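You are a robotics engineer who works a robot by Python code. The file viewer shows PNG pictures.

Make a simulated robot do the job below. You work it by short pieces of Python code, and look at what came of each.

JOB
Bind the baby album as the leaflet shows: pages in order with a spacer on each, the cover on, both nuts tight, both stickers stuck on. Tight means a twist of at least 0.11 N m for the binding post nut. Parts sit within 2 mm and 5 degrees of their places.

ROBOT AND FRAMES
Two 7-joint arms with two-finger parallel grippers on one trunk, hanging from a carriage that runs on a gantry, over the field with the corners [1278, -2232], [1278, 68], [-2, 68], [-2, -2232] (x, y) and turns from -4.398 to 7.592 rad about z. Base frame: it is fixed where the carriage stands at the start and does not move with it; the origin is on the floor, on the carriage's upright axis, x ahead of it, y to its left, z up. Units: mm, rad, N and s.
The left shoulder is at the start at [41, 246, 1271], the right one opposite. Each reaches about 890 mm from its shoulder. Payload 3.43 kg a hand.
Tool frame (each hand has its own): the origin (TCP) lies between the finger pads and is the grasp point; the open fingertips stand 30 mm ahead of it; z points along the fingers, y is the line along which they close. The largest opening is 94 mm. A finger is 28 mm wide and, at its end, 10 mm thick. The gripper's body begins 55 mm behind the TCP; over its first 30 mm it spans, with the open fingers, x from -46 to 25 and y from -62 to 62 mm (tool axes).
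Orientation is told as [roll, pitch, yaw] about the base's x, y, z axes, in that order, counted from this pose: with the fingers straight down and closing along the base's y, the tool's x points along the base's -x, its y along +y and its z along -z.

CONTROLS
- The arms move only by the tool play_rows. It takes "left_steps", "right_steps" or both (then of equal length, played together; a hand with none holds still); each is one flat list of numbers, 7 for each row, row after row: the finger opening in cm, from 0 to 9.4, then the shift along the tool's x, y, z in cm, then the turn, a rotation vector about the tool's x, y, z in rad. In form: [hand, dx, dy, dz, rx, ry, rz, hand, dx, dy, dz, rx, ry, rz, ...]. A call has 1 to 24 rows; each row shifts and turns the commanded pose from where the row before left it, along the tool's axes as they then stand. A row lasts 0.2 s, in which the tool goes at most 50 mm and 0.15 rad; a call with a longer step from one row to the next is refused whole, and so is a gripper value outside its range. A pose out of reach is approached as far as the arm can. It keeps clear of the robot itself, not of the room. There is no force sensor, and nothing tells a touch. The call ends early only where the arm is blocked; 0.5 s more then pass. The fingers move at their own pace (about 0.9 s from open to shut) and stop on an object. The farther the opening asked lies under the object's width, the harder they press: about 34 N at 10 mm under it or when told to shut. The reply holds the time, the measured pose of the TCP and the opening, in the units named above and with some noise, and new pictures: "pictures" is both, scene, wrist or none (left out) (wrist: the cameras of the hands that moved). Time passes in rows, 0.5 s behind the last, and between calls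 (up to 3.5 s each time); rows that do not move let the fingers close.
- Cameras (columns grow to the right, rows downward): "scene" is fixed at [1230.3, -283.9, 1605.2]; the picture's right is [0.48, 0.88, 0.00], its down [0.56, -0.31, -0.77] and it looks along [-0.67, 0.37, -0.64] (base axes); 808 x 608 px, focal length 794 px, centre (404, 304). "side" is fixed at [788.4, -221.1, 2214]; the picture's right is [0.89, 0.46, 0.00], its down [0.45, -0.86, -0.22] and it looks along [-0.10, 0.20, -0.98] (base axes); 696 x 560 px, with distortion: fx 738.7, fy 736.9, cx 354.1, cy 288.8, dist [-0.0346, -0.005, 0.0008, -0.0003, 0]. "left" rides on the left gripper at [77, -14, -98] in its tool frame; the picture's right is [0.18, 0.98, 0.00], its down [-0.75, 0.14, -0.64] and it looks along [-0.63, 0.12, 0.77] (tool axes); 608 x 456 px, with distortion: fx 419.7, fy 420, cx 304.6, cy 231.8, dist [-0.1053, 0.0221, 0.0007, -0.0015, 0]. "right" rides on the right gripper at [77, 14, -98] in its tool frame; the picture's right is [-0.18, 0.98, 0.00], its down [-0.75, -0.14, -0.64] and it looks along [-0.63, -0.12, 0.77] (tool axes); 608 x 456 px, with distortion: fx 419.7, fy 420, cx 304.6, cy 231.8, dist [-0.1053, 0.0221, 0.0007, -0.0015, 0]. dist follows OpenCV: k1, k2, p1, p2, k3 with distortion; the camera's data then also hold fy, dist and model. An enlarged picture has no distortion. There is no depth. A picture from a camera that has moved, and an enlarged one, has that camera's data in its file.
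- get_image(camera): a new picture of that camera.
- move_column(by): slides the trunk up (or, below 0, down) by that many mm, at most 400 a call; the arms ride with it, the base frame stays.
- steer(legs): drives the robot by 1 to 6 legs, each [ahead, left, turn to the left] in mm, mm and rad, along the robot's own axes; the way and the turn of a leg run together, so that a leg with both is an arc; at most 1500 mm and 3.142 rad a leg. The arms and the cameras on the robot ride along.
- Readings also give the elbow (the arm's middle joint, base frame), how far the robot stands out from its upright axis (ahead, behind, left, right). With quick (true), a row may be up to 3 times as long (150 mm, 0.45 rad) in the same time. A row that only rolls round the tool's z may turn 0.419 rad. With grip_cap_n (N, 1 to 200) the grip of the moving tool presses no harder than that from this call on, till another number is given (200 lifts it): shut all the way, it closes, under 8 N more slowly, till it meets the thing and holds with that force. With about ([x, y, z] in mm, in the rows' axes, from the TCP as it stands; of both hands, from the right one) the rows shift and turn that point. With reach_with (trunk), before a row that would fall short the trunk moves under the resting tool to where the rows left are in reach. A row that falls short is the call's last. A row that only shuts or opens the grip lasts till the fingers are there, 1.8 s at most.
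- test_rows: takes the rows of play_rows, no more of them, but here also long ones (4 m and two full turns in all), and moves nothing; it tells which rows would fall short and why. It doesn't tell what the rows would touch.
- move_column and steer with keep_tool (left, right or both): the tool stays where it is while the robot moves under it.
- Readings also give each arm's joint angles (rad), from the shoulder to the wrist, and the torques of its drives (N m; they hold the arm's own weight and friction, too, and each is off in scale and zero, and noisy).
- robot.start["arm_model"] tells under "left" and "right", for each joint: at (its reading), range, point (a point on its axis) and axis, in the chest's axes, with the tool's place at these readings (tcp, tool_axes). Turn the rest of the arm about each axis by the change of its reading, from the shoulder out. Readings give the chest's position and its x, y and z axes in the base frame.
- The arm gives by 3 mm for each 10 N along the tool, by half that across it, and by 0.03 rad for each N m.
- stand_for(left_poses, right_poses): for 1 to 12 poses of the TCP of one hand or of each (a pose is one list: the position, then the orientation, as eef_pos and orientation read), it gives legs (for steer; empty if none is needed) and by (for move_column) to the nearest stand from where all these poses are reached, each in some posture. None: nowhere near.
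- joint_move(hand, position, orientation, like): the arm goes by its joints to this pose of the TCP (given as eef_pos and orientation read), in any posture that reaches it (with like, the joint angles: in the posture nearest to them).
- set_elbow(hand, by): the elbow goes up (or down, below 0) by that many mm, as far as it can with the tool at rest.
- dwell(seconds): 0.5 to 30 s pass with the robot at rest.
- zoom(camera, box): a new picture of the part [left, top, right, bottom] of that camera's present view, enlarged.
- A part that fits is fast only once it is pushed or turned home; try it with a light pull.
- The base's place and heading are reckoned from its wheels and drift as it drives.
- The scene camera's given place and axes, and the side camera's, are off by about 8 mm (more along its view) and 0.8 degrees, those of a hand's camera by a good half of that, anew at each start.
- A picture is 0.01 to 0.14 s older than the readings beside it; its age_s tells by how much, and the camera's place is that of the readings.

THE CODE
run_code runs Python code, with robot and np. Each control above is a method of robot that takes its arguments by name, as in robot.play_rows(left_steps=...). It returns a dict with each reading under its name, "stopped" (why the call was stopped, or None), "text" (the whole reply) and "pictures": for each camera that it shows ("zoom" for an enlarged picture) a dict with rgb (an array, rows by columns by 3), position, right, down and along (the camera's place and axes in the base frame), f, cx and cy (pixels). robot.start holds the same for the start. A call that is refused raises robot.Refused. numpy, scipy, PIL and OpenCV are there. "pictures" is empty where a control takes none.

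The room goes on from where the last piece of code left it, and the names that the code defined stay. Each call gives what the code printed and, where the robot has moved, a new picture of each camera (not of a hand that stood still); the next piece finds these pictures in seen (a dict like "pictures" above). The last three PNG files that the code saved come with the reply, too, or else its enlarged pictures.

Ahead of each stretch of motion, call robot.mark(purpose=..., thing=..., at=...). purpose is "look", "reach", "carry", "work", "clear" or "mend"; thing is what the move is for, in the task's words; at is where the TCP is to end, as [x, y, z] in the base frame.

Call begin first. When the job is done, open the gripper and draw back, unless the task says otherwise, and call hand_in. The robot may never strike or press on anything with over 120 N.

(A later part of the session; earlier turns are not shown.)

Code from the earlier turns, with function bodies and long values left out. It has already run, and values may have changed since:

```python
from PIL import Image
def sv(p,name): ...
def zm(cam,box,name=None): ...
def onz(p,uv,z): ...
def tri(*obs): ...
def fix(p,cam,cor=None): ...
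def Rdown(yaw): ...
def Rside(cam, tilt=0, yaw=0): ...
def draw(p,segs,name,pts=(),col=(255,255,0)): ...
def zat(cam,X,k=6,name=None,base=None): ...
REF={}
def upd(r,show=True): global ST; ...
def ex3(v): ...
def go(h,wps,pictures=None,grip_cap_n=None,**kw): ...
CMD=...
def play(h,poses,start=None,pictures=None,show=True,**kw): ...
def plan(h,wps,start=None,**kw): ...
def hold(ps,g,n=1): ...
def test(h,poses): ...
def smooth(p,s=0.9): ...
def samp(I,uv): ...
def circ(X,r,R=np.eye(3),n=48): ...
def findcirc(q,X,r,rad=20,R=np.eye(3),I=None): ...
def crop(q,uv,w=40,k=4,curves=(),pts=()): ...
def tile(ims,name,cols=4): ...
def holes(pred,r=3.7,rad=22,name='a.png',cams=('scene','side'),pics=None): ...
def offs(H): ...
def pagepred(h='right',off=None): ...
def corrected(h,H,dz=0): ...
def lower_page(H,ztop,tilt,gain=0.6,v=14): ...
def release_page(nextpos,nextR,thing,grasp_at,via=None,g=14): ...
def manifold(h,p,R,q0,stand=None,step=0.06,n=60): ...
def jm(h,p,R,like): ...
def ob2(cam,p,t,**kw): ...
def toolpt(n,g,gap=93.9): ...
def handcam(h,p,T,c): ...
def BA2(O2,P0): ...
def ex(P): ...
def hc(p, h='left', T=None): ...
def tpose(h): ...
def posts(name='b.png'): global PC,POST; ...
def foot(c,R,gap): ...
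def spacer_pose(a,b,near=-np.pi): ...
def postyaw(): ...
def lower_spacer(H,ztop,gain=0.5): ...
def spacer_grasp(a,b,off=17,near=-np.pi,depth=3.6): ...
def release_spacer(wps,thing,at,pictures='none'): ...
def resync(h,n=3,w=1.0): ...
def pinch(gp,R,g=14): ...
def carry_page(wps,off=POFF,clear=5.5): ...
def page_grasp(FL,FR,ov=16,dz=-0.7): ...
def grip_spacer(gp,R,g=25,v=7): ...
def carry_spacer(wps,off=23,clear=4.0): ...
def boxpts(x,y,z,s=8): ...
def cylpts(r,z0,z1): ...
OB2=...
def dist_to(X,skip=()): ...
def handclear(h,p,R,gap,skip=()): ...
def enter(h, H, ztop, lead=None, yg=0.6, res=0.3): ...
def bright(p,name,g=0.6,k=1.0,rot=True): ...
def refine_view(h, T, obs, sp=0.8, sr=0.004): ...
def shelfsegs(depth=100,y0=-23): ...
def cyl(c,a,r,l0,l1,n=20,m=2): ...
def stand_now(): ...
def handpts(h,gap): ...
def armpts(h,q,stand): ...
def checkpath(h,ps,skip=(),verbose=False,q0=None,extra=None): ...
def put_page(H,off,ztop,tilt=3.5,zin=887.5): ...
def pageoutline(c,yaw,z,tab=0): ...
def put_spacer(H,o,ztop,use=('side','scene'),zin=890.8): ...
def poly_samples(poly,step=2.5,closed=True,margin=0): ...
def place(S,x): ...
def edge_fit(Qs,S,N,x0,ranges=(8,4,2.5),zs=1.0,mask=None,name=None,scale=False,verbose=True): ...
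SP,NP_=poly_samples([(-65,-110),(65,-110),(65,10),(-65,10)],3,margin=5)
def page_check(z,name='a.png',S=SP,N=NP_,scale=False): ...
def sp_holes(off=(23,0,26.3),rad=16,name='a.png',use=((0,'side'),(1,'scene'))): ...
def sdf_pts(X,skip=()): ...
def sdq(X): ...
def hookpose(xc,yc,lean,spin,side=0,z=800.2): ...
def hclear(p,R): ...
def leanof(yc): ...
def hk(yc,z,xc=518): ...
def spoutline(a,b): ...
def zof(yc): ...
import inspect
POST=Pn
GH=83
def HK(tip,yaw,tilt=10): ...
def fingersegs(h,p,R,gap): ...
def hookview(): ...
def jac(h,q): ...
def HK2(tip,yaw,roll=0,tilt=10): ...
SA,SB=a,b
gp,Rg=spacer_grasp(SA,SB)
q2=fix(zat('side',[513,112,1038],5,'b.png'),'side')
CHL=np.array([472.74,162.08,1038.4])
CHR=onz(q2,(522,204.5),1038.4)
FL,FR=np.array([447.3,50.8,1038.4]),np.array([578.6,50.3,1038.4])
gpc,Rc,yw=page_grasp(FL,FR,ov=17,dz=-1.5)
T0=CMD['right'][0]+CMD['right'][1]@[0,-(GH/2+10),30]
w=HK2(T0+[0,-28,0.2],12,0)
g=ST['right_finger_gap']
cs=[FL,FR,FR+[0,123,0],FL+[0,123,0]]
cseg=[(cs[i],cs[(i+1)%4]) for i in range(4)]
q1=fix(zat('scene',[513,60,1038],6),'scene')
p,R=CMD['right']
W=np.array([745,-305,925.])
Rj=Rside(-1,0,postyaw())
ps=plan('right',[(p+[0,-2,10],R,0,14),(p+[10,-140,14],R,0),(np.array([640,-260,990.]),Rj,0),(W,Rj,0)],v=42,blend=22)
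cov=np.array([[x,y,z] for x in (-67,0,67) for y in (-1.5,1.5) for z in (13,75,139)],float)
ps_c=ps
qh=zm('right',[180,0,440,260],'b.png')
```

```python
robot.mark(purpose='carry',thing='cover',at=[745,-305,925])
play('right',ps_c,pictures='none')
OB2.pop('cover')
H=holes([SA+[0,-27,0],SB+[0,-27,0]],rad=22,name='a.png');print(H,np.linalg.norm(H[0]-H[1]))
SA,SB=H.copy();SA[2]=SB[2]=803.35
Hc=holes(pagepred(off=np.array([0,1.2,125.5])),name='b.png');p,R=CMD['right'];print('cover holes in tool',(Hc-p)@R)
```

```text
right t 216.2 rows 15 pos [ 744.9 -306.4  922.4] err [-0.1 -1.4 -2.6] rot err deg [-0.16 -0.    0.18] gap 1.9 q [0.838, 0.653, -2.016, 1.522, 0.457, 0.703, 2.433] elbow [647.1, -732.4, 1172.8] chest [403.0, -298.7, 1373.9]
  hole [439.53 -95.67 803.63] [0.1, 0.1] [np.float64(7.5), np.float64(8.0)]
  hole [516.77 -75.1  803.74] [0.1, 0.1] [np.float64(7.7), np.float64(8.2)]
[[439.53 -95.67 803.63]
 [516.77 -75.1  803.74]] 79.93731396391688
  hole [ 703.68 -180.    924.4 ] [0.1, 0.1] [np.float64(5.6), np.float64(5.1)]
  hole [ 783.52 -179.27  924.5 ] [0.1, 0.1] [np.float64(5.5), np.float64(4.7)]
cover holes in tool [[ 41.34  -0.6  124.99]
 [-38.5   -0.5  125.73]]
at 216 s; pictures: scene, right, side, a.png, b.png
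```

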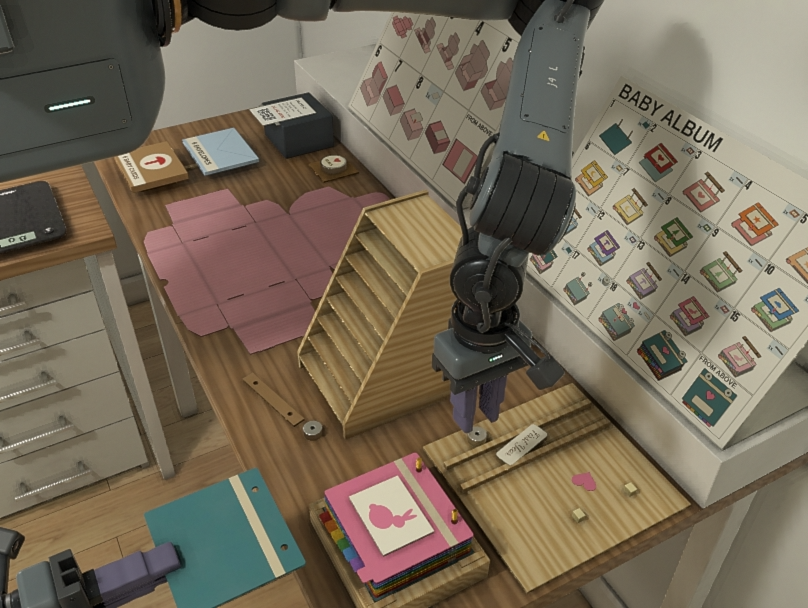

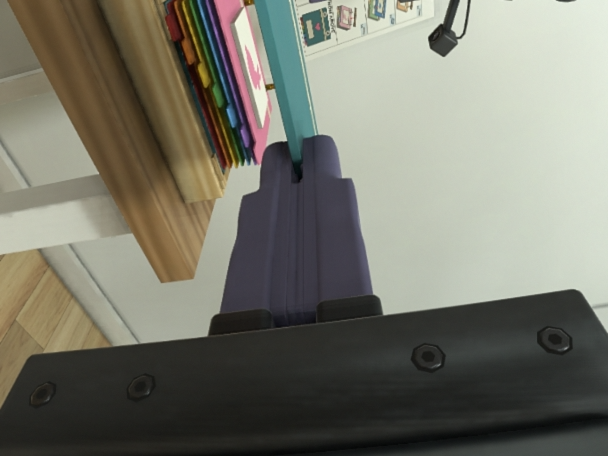

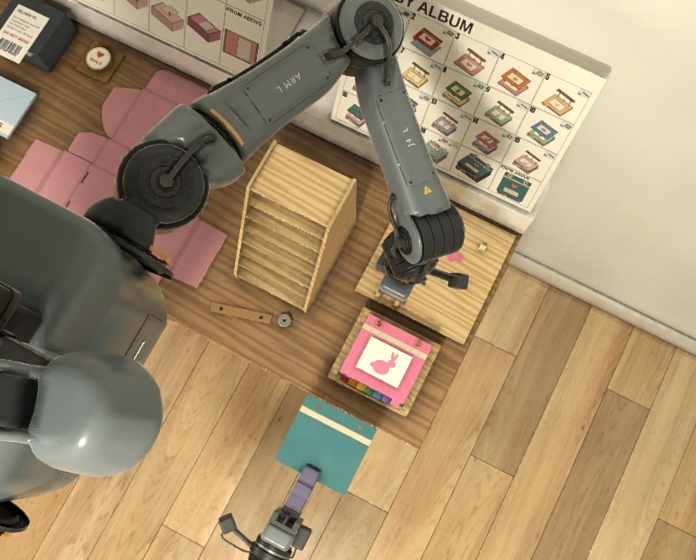

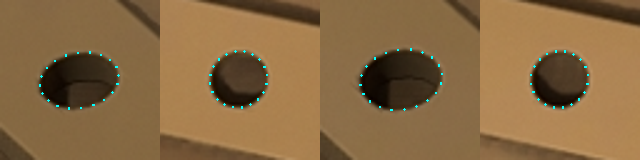

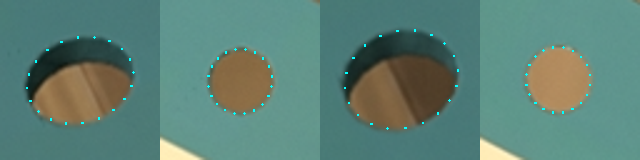

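```python
SA[2]=SB[2]=803.65
OB2['heldcover']=([676,-420,900],[812,-166,945])
gp,Rg=spacer_grasp(SA,SB);print(gp)
ps=plan('left',[(np.array([720,-30,950.]),Rdown(-np.pi+0.08),25),(np.array([625,-92,915.]),Rg,25),(gp+[10,-2,42],Rg,25),(gp+[0,0,12],Rg,25,22)],v=42,blend=22)
ps=[(a,b,25) for a,b,g in ps]
print(test('left',ps));checkpath('left',ps,skip=['table'])
robot.mark(purpose='reach',thing='spacer',at=[float(x) for x in gp.round()])
play('left',ps,pictures='none')
p,R=tpose('left');g=ST['left_finger_gap']
def spsegs(A,B):
    u=(B-A)/np.linalg.norm(B-A);v=np.array([-u[1],u[0],0]);c=(A+B)/2;cs=[c+60*i*u+9*j*v for i,j in ((-1,-1),(1,-1),(1,1),(-1,1))];return [(cs[i],cs[(i+1)%4]) for i in range(4)]
q1=fix(zat('scene',(SA+SB)/2+[10,0,10],6),'scene');draw(q1,fingersegs('left',p,R,g)+spsegs(SA,SB),'a.png')
qh=hc(zm('left',[190,20,450,280]),'left',(p,R));draw(qh,spsegs(SA,SB),'b.png',[SA,SB])
```

```text
[494.58 -81.01 830.05]
every row is in reach
margin 0.15 q end [ 0.68  0.99 -2.    2.28 -0.67 -1.07 -0.46] {'tips': (24.6, 'album', 4), 'fingers': (30.5, 'shelf0', 11), 'body': (34.7, 'shelf2', 11), 'flange': (69.9, 'shelf3', 11), 'camera': (44.5, 'wallR5', 11), 'bracket': (64.0, 'wallR5', 11), 'j6': (91.8, 'shelf5', 11), 'j5': (63.3, 'shelf6', 11), 'fore': (39.6, 'shelf7', 11), 'elbow': (98.3, 'wallR13', 8)}
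left t 219.1 rows 12 pos [493.3 -79.6 841.1] err [-1.28  1.41 -0.95] rot err deg [-0.08 -0.14 -0.26] gap 25.0 q [0.726, 0.983, -2.065, 2.279, -0.644, -1.068, -0.45] elbow [572.4, 209.9, 1207.7] chest [403.7, -299.0, 1372.4]
at 219 s; pictures: scene, left, side, a.png, b.png
```

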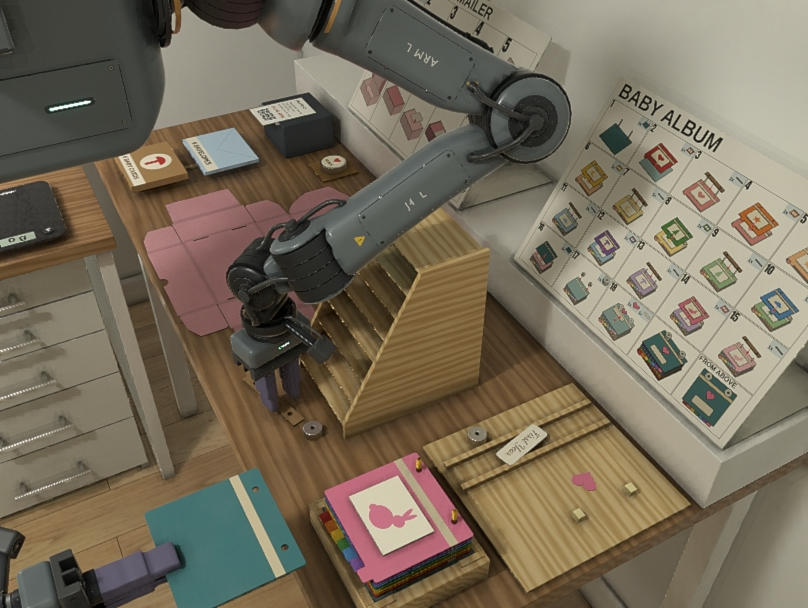

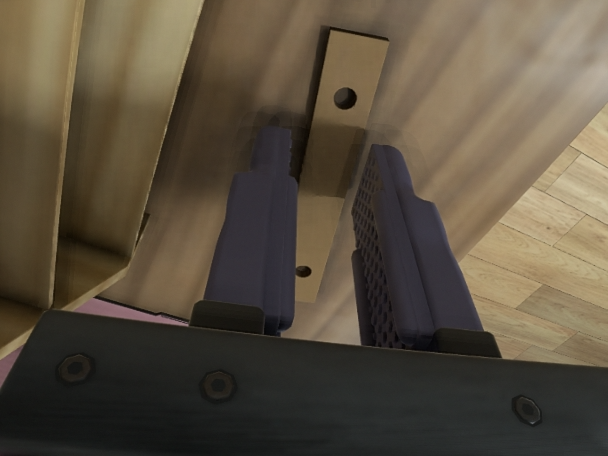

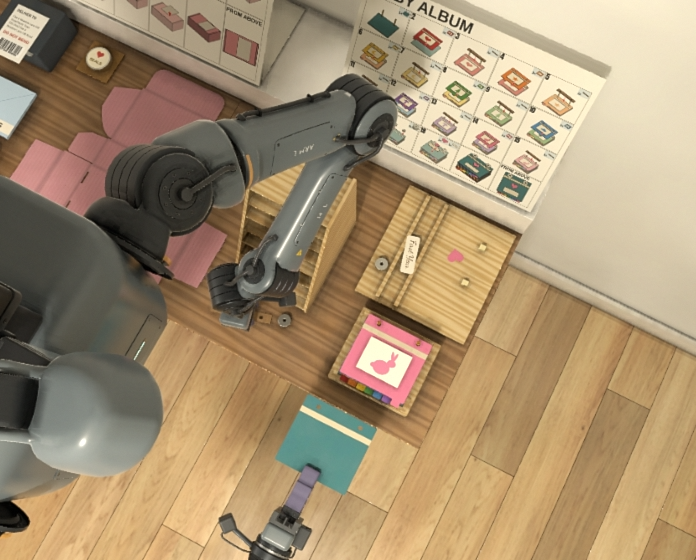

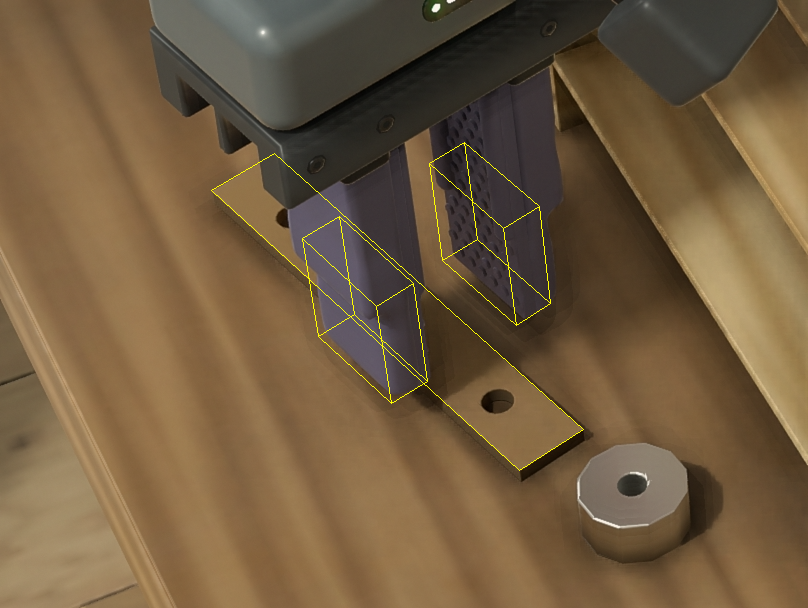

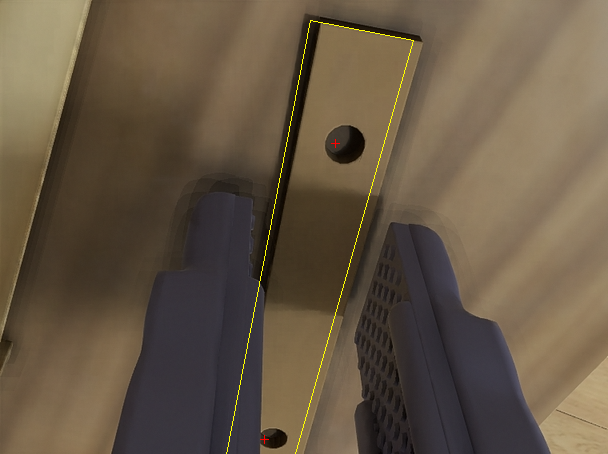

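```python
for nm,X in (('label',[714,165,814]),('heart',[790,212,805]),('nut1',[676,124,816])):
    for c in ('scene','side'): REF[nm+'_z',c]=zat(c,np.array(X,float),6)
sv(REF['label_z','scene'],'a.png') if False else None
grip_spacer(gp+[0.5,-1.3,0],Rg)
print('gap',ST['left_finger_gap'])
zm('left',[190,20,450,280],'b.png')
Image.fromarray(np.uint8(REF['label_z','scene']['rgb'])).save('a.png');Image.fromarray(np.uint8(REF['label_z','side']['rgb'])).save('c.png')
```

```text
left t 221.2 rows 5 pos [495.  -83.  831.1] err [-0.08 -0.69  1.05] rot err deg [-0.11 -0.03 -0.26] gap 17.4 q [0.716, 0.96, -2.072, 2.243, -0.607, -1.059, -0.475] elbow [576.2, 209.7, 1198.1] chest [403.8, -299.0, 1372.4]
gap 17.4
at 221 s; pictures: scene, left, side, b.png, a.png, c.png
```

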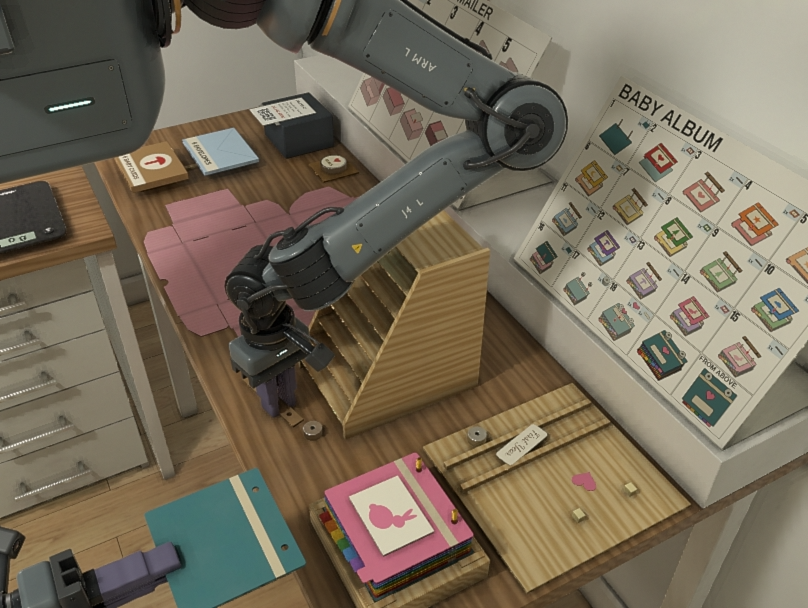

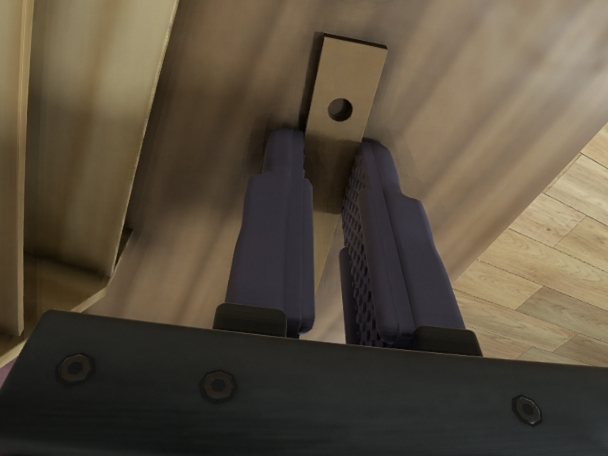

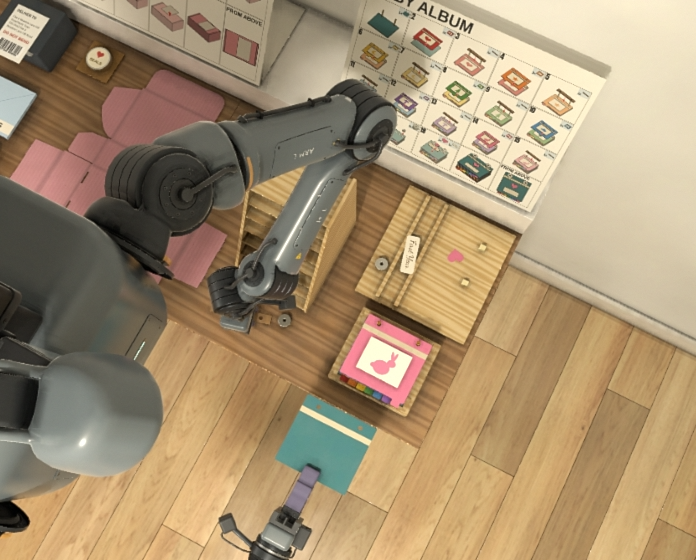

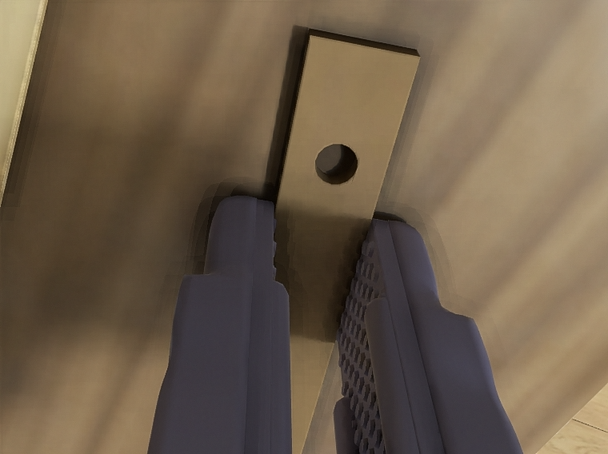

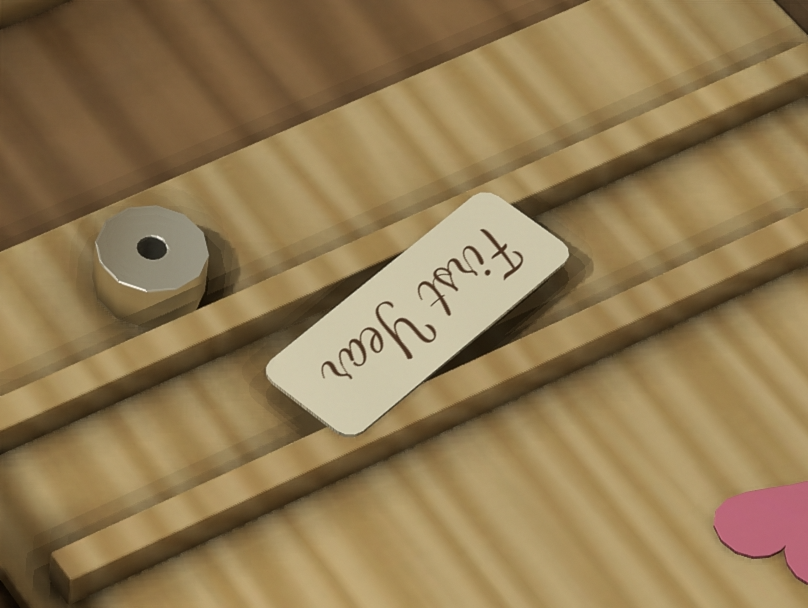

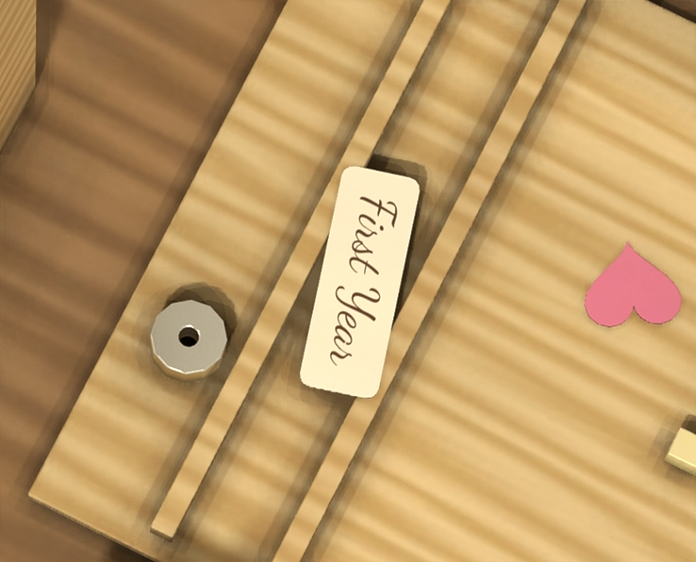

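```python
p,R=CMD['left'];RJ=Rdown(-np.pi+postyaw());t=np.array([POST[1][0]+0.2,POST[1][1]-0.5,891+4+30.4])-RJ[:,0]*23
robot.mark(purpose='carry',thing='spacer',at=[float(t[0].round()),float(t[1].round()),902])
ps=plan('left',[(p+[2,0,30],R,0,25),(np.array([625,-68,925.]),Rdown(-np.pi+0.12),0),(t+[-70,-25,22],RJ,0),(t+[-4,-1,10],RJ,0,28),(t,RJ,0,10)],v=40,blend=15)
print(test('left',ps));sp=np.array([[x,y,30.4] for x in (-77,-40,0,43) for y in(-9,9)],float)
checkpath('left',ps,skip=['table'],extra=sp)
play('left',ps,pictures='none')
o=(23,0,26.6);H=sp_holes(off=o);print(offs(H))
```

```text
every row is in reach
margin 0.14 q end [ 1.18  1.04 -1.68  1.92 -1.21 -0.34 -0.73] {'tips': (15.4, 'album', 13), 'fingers': (39.3, 'shelf0', 0), 'body': (34.4, 'shelf2', 0), 'flange': (68.3, 'shelf3', 0), 'camera': (42.7, 'wallR5', 0), 'bracket': (62.0, 'wallR5', 0), 'j6': (90.7, 'shelf5', 0), 'j5': (61.9, 'wallR11', 0), 'fore': (38.1, 'shelf7', 0), 'elbow': (102.9, 'shelf7', 0), 'load': (9.7, 'nut2', 0)}
left t 224.3 rows 14 pos [783.    6.1 927.4] err [-1.63  0.65  2.  ] rot err deg [ 0.17 -0.06 -0.03] gap 16.7 q [1.18, 1.035, -1.686, 1.925, -1.206, -0.342, -0.728] elbow [628.0, 222.8, 1299.0] chest [404.5, -298.2, 1377.2]
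  holes [725.98   5.28 900.55] [805.98   5.24 900.55] vs robot [-0.86 -0.6   0.76] yaw vs robot -0.0 res [-0.31 -0.15  0.1   0.21] [np.float64(6.2), np.float64(6.4)]
  to posts [ 1.58  0.69 -9.79] yaw deg 0.03 dz between holes 0.0 dist 80.0
(array([ 1.58,  0.69, -9.79]), np.float64(0.0004938017021004935))
at 224 s; pictures: scene, left, side, a.png
```

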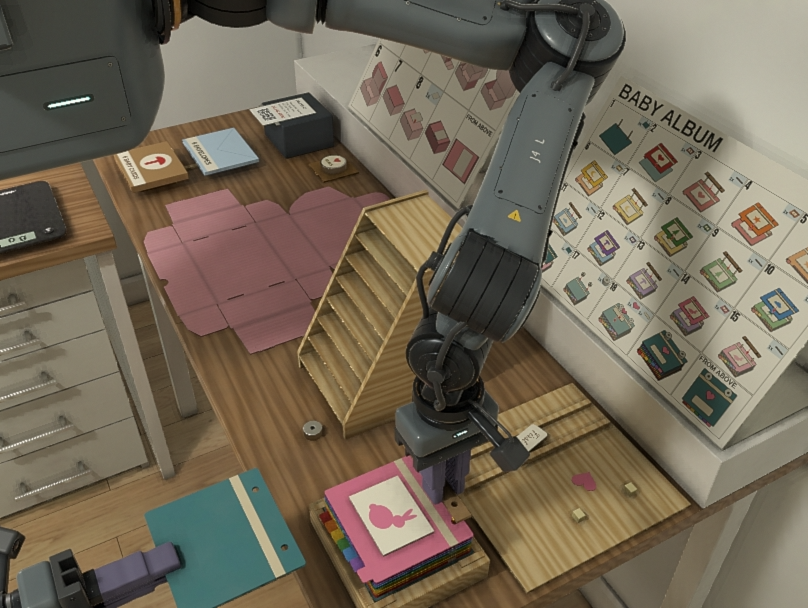

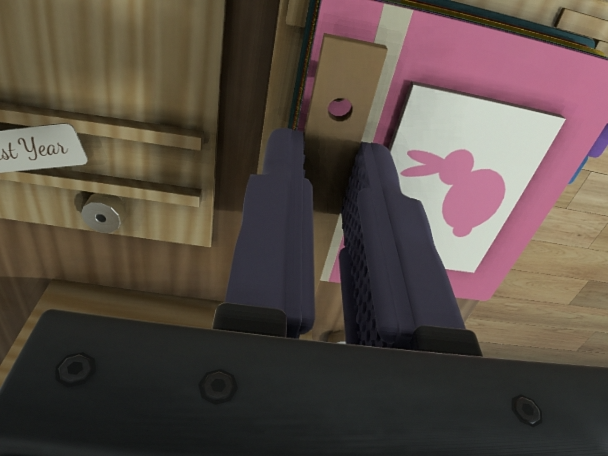

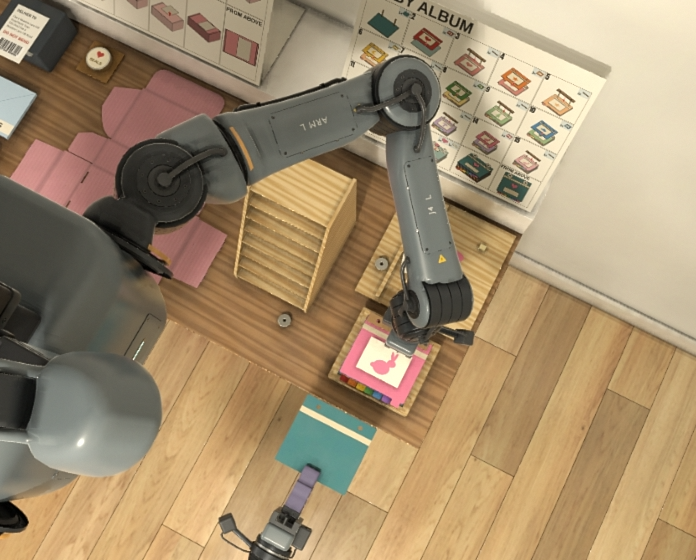

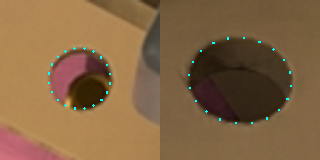

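```python
H=put_spacer(H,o,875.9);print(ST['left_joint torques'])
```

```text
to posts [ 1.58  0.69 -9.79] yaw deg 0.03 dz between holes 0.0 dist 80.0
left t 225.6 rows 5 pos [784.4   5.  917.4] err [-1.45 -0.99  1.75] rot err deg [ 0.17 -0.   -0.03] gap 16.7 q [1.162, 1.021, -1.691, 1.895, -1.183, -0.349, -0.747] elbow [631.3, 216.8, 1292.2] chest [404.4, -298.2, 1377.2]
  holes [728.19   5.54 889.94] [808.19   5.5  889.94] vs robot [ 0.06 -0.06  0.01] yaw vs robot -0.0 res [-0.02  0.01  0.02  0.  ] [np.float64(8.2), np.float64(7.6)]
  to posts [-0.63  0.43  0.82] yaw deg 0.02 dz between holes 0.0 dist 80.0
left t 226.7 rows 3 pos [783.4   3.7 903.3] err [-2.14 -2.51  1.68] rot err deg [ 0.17 -0.11  0.07] gap 16.7 q [1.138, 1.007, -1.7, 1.866, -1.15, -0.363, -0.77] elbow [633.3, 214.4, 1289.4] chest [404.5, -298.1, 1377.2]
  holes [727.02   6.43 874.75] [807.02   5.81 874.75] vs robot [-0.5   1.11 -1.08] yaw vs robot -0.53 res [-2.21  2.43  1.88 -0.61] [np.float64(5.2), np.float64(5.5)]
  to posts [ 0.54 -0.17 16.01] yaw deg 0.44 dz between holes 0.0 dist 80.0
[13.37, 2.64, 5.26, 2.55, 0.17, 0.37, 0.04]
at 227 s; pictures: scene, left, side, a.png, c.png, b.png
```

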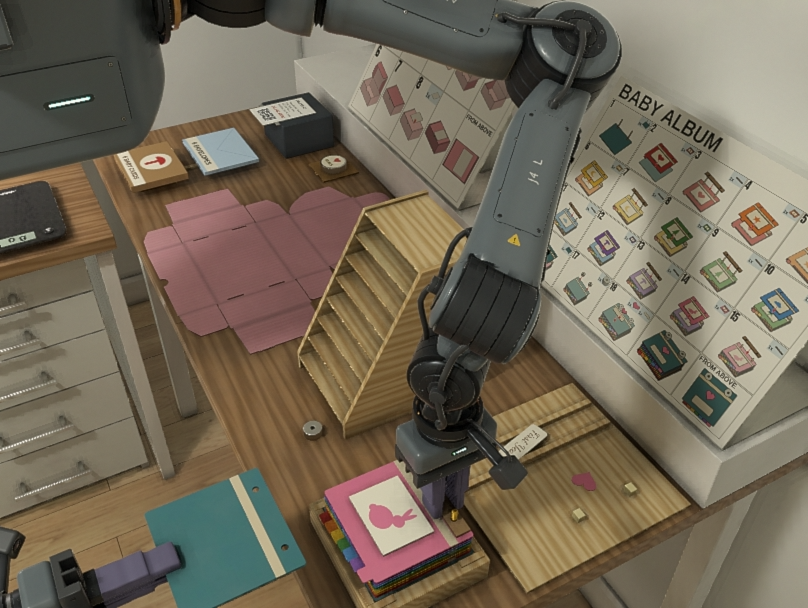

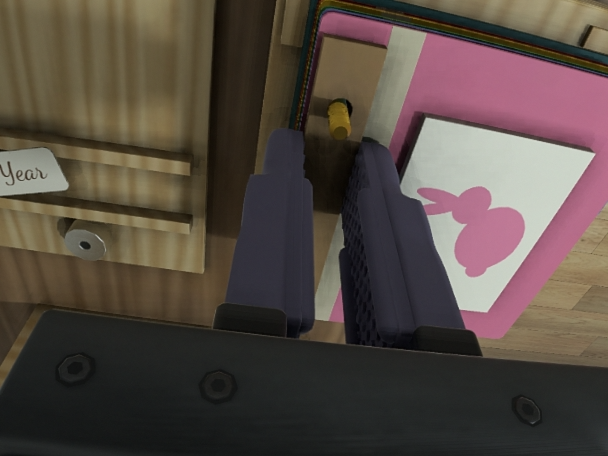

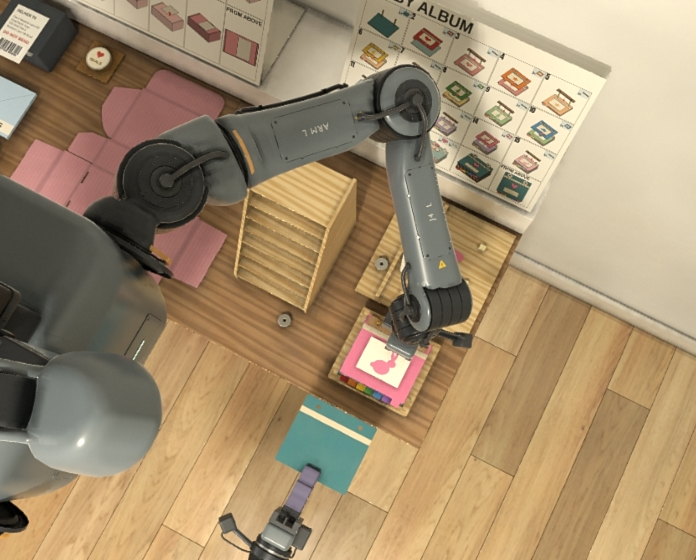

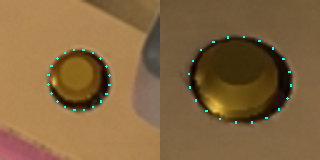

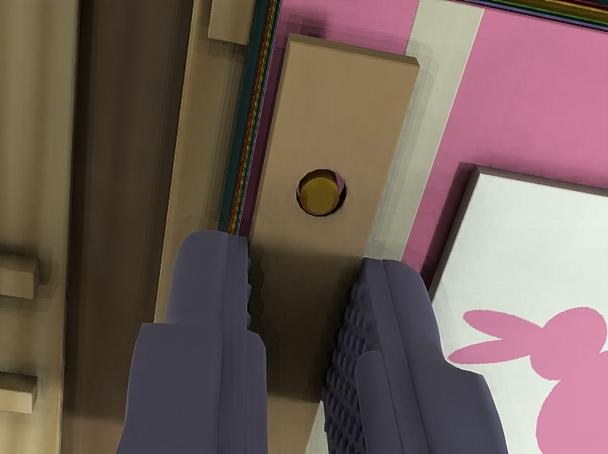

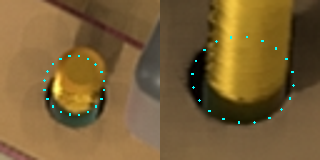

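```python
qa=fix(REF['nut1_z','scene'],'scene');qb=fix(REF['nut1_z','side'],'side')
qa_=fix(REF['label_z','scene'],'scene');qb_=fix(REF['label_z','side'],'side')
N1,e=tri((qa_,(152.5,247)),(qb_,(188.5,335.5)));print('nut1',N1,e)
print('rail1',tri((qa_,(50,549)),(qb_,(151,529))) if False else '',[onz(qb_,uv,813.8) for uv in ((151,529),(168,536),(226,378),(424,0),(448,4),(274,560),(296,560))])
RN=Rdown(-np.pi)
release_spacer([(np.array([720,70,935.]),RN,36),(np.array([N1[0]-1,N1[1],885.]),RN,36)],'binding post nut',[N1[0]-1,N1[1],837])
Pn=posts(); POST=Pn; PC=POST.mean(0)
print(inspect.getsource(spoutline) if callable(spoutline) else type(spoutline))
q1=fix(zat('scene',PC+[0,0,-15],6),'scene');draw(q1,spsegs(POST[0]*[1,1,0]+[0,0,875.3],POST[1]*[1,1,0]+[0,0,875.3]),'a.png')
q2=fix(zat('side',PC+[0,0,-15],6),'side');draw(q2,spsegs(POST[0]*[1,1,0]+[0,0,875.3],POST[1]*[1,1,0]+[0,0,875.3]),'c.png')
```

```text
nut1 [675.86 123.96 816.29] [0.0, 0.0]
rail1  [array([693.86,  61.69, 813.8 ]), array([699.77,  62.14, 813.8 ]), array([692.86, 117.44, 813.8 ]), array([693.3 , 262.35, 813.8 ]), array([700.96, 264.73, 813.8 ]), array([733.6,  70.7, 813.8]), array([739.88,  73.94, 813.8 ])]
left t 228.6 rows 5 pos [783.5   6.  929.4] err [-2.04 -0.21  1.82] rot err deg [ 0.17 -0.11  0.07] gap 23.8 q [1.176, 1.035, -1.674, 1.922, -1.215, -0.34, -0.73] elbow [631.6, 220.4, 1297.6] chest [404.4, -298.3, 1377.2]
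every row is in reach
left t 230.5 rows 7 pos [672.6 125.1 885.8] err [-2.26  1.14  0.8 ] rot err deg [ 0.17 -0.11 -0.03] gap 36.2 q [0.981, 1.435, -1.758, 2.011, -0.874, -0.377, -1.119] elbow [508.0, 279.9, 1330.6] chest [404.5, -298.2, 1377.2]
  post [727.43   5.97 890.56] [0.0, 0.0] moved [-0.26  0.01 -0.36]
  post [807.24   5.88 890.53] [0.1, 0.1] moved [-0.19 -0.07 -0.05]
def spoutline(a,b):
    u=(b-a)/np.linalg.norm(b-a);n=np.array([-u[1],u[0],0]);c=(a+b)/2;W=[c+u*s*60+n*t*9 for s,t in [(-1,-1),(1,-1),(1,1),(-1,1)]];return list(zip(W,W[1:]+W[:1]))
at 230 s; pictures: scene, left, side, b.png, a.png, c.png
```

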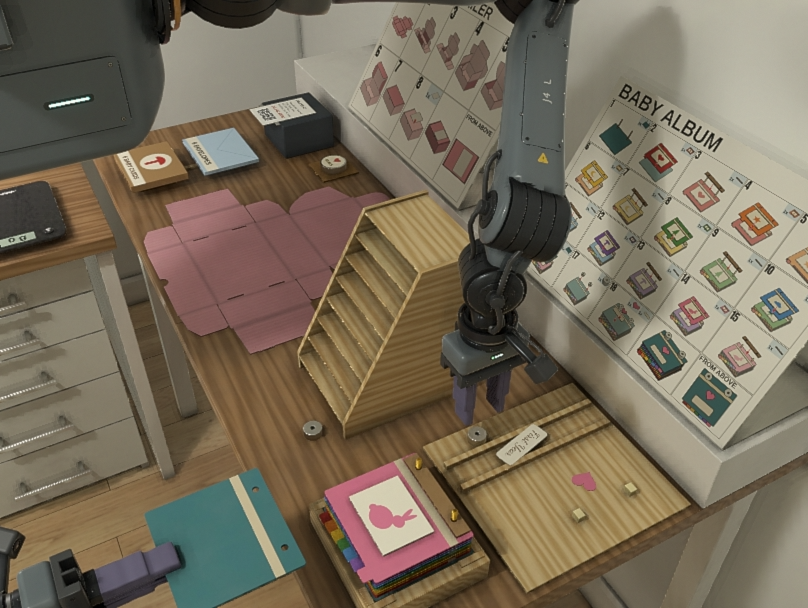

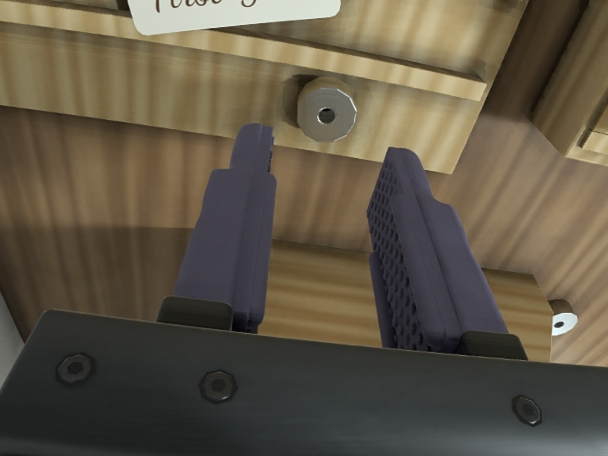

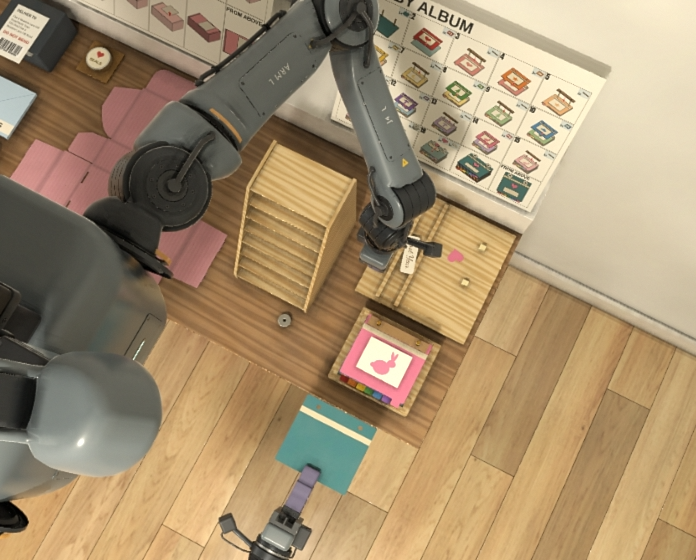

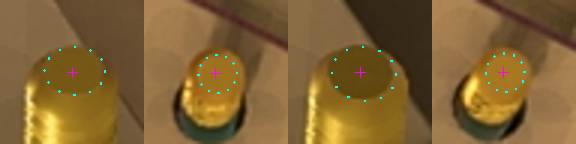

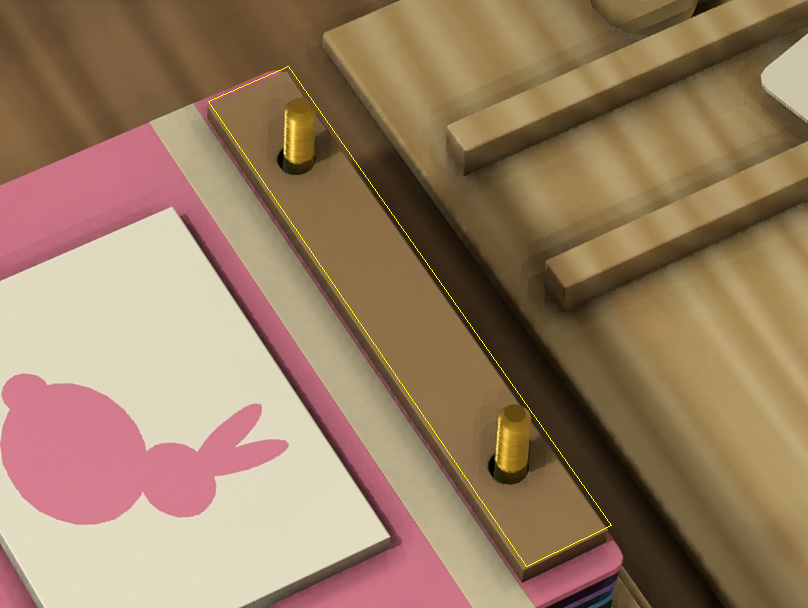

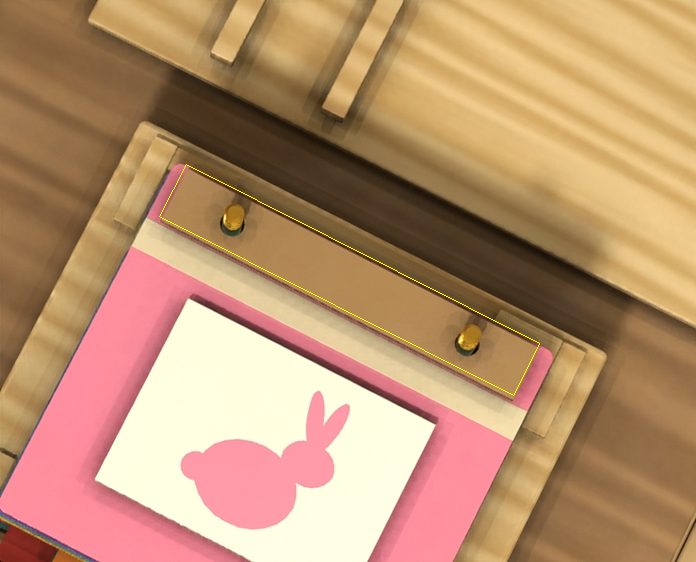

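```python
print('photo front',onz(q2,(97,480),875),onz(q2,(190,298),875))
OB2.pop('heldcover')
COFF=np.array([1.0,1.0,126.0]);CUR='cover'
Rj=Rside(-1,0,postyaw()-np.radians(0.45));t=PC-Rj@COFF+[0,0,3+5.5]
robot.mark(purpose='carry',thing='cover',at=[float(t[0].round()),float(t[1].round()),886])
ps=plan('right',[(t+[-2,-25,12],Rj,0),(t,Rj,0,16)],v=42,blend=18)
play('right',ps,pictures='none')
H=holes(pagepred(off=COFF));offs(H)
```

```text
photo front [726.88 -83.21 875.  ] [726.71 -21.09 875.  ]
right t 232.6 rows 8 pos [ 766.1 -120.5  895.9] err [-1.1  -0.42 -2.15] rot err deg [-0.27  0.06  0.23] gap 1.9 q [0.737, 0.169, -1.908, 1.121, 0.4, 0.588, 2.48] elbow [663.3, -574.0, 1116.1] chest [403.8, -299.0, 1374.0]
  hole [726.11   6.12 896.87] [0.0, 0.0] [np.float64(6.8), np.float64(8.2)]
  hole [806.     6.12 897.01] [0.1, 0.1] [np.float64(7.2), np.float64(8.4)]
  to posts [ 1.28 -0.19 -6.39] yaw deg -0.06 dz between holes 0.14 dist 79.88
at 233 s; pictures: scene, right, side, a.png
```

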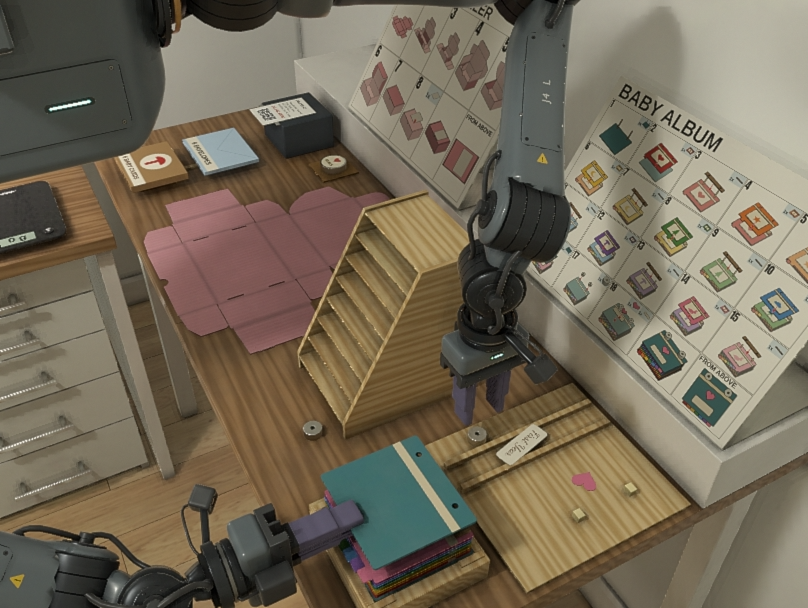

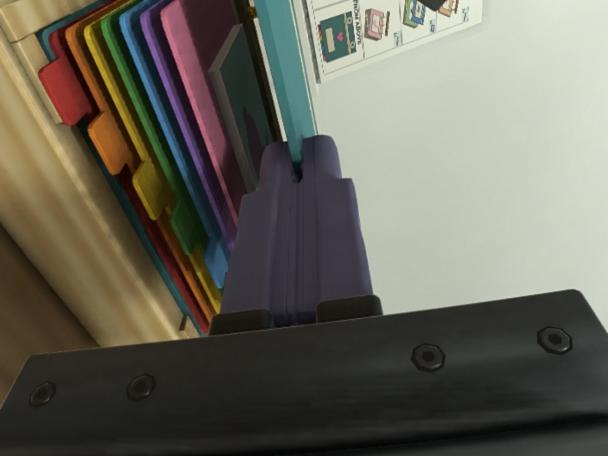

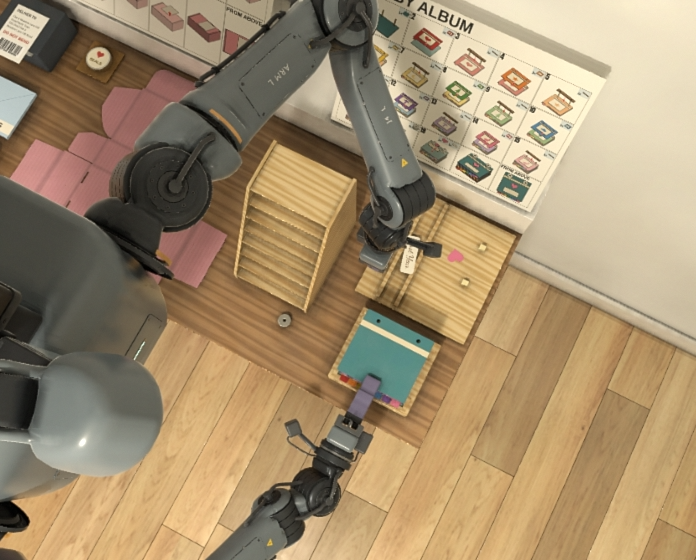

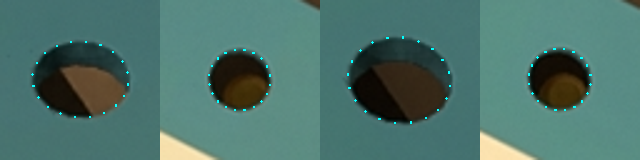

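```python
enter('right',H,889.5,res=0.15)
H=holes(pagepred(off=COFF),rad=12);offs(H);print(ST['right_joint torques'])
```

```text
to posts [ 1.28 -0.19 -6.39] yaw deg -0.06 dz between holes 0.14 dist 79.88
right t 233.8 rows 5 pos [ 767.2 -121.9  889. ] err [-1.01 -1.66 -1.61] rot err deg [-0.05  0.06  0.32] gap 1.9 q [0.723, 0.157, -1.901, 1.084, 0.4, 0.611, 2.478] elbow [657.7, -569.9, 1109.7] chest [403.8, -298.9, 1374.1]
  hole [727.92   4.83 890.43] [0.0, 0.0] [np.float64(7.9), np.float64(8.7)]
  hole [807.78   4.82 890.53] [0.0, 0.0] [np.float64(8.2), np.float64(8.7)]
  to posts [-0.51  1.1   0.07] yaw deg -0.06 dz between holes 0.1 dist 79.86
[13.39, -3.3, 4.95, 6.52, 2.42, 0.85, 0.19]
at 234 s; pictures: scene, right, side, a.png
```

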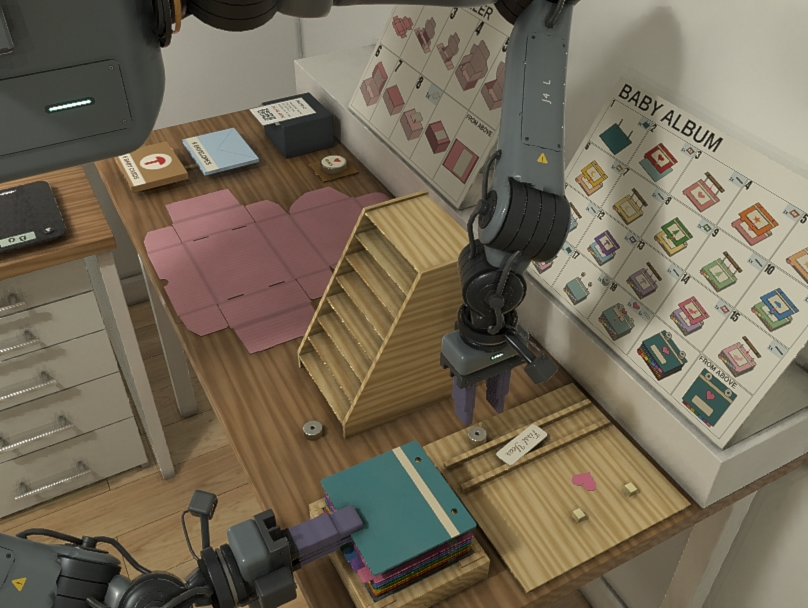

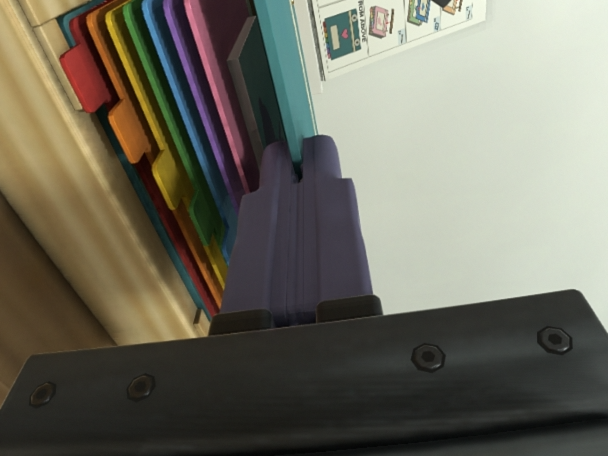

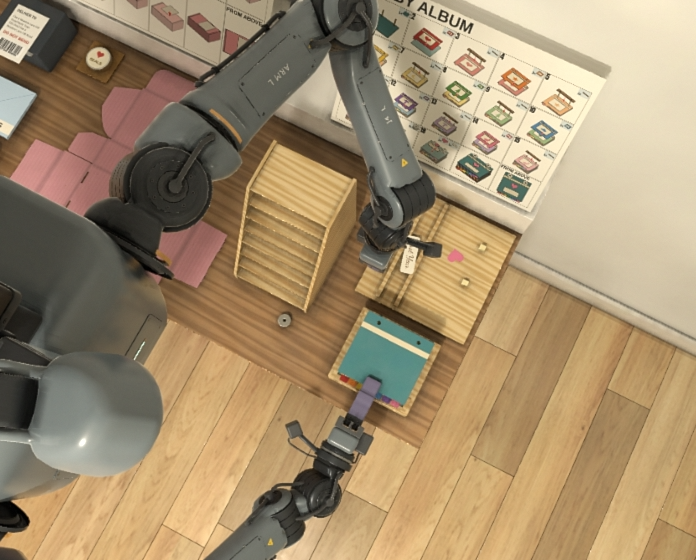

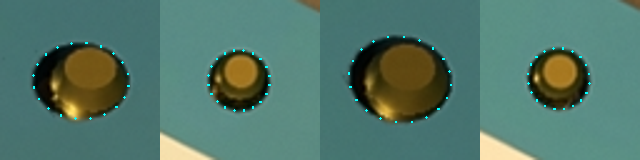

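```python
play('right',lower_page(H,878.2,np.radians(4.3),gain=0.95,v=7),pictures='none');print(ST['right_joint torques'])
CS,CN=None,None
print(SP.shape,NP_.shape)
q1=fix(zat('scene',PC+[0,-15,-12],6,'a.png'),'scene');q2=fix(zat('side',PC+[0,-30,-12],6,'b.png'),'side')
H=holes(pagepred(off=COFF),rad=10,name='c.png');offs(H)
```

```text
right t 235.0 rows 4 pos [ 766.  -119.   886.2] err [-1.72 -0.17 -1.51] rot err deg [-0.05 -0.3  -0.19] gap 1.9 q [0.761, 0.175, -1.925, 1.148, 0.354, 0.511, 2.464] elbow [666.5, -572.1, 1120.1] chest [403.9, -299.0, 1374.1]
[13.21, -2.52, 4.86, 6.29, 2.25, 0.86, 0.19]
(154, 2) (154, 2)
  hole [727.98   7.05 878.94] [0.1, 0.1] [np.float64(5.5), np.float64(6.2)]
  hole [807.76   6.61 879.19] [0.1, 0.1] [np.float64(5.6), np.float64(6.3)]
  to posts [-0.53 -0.91 11.49] yaw deg 0.25 dz between holes 0.25 dist 79.79
at 235 s; pictures: scene, right, side, a.png, b.png, c.png
```

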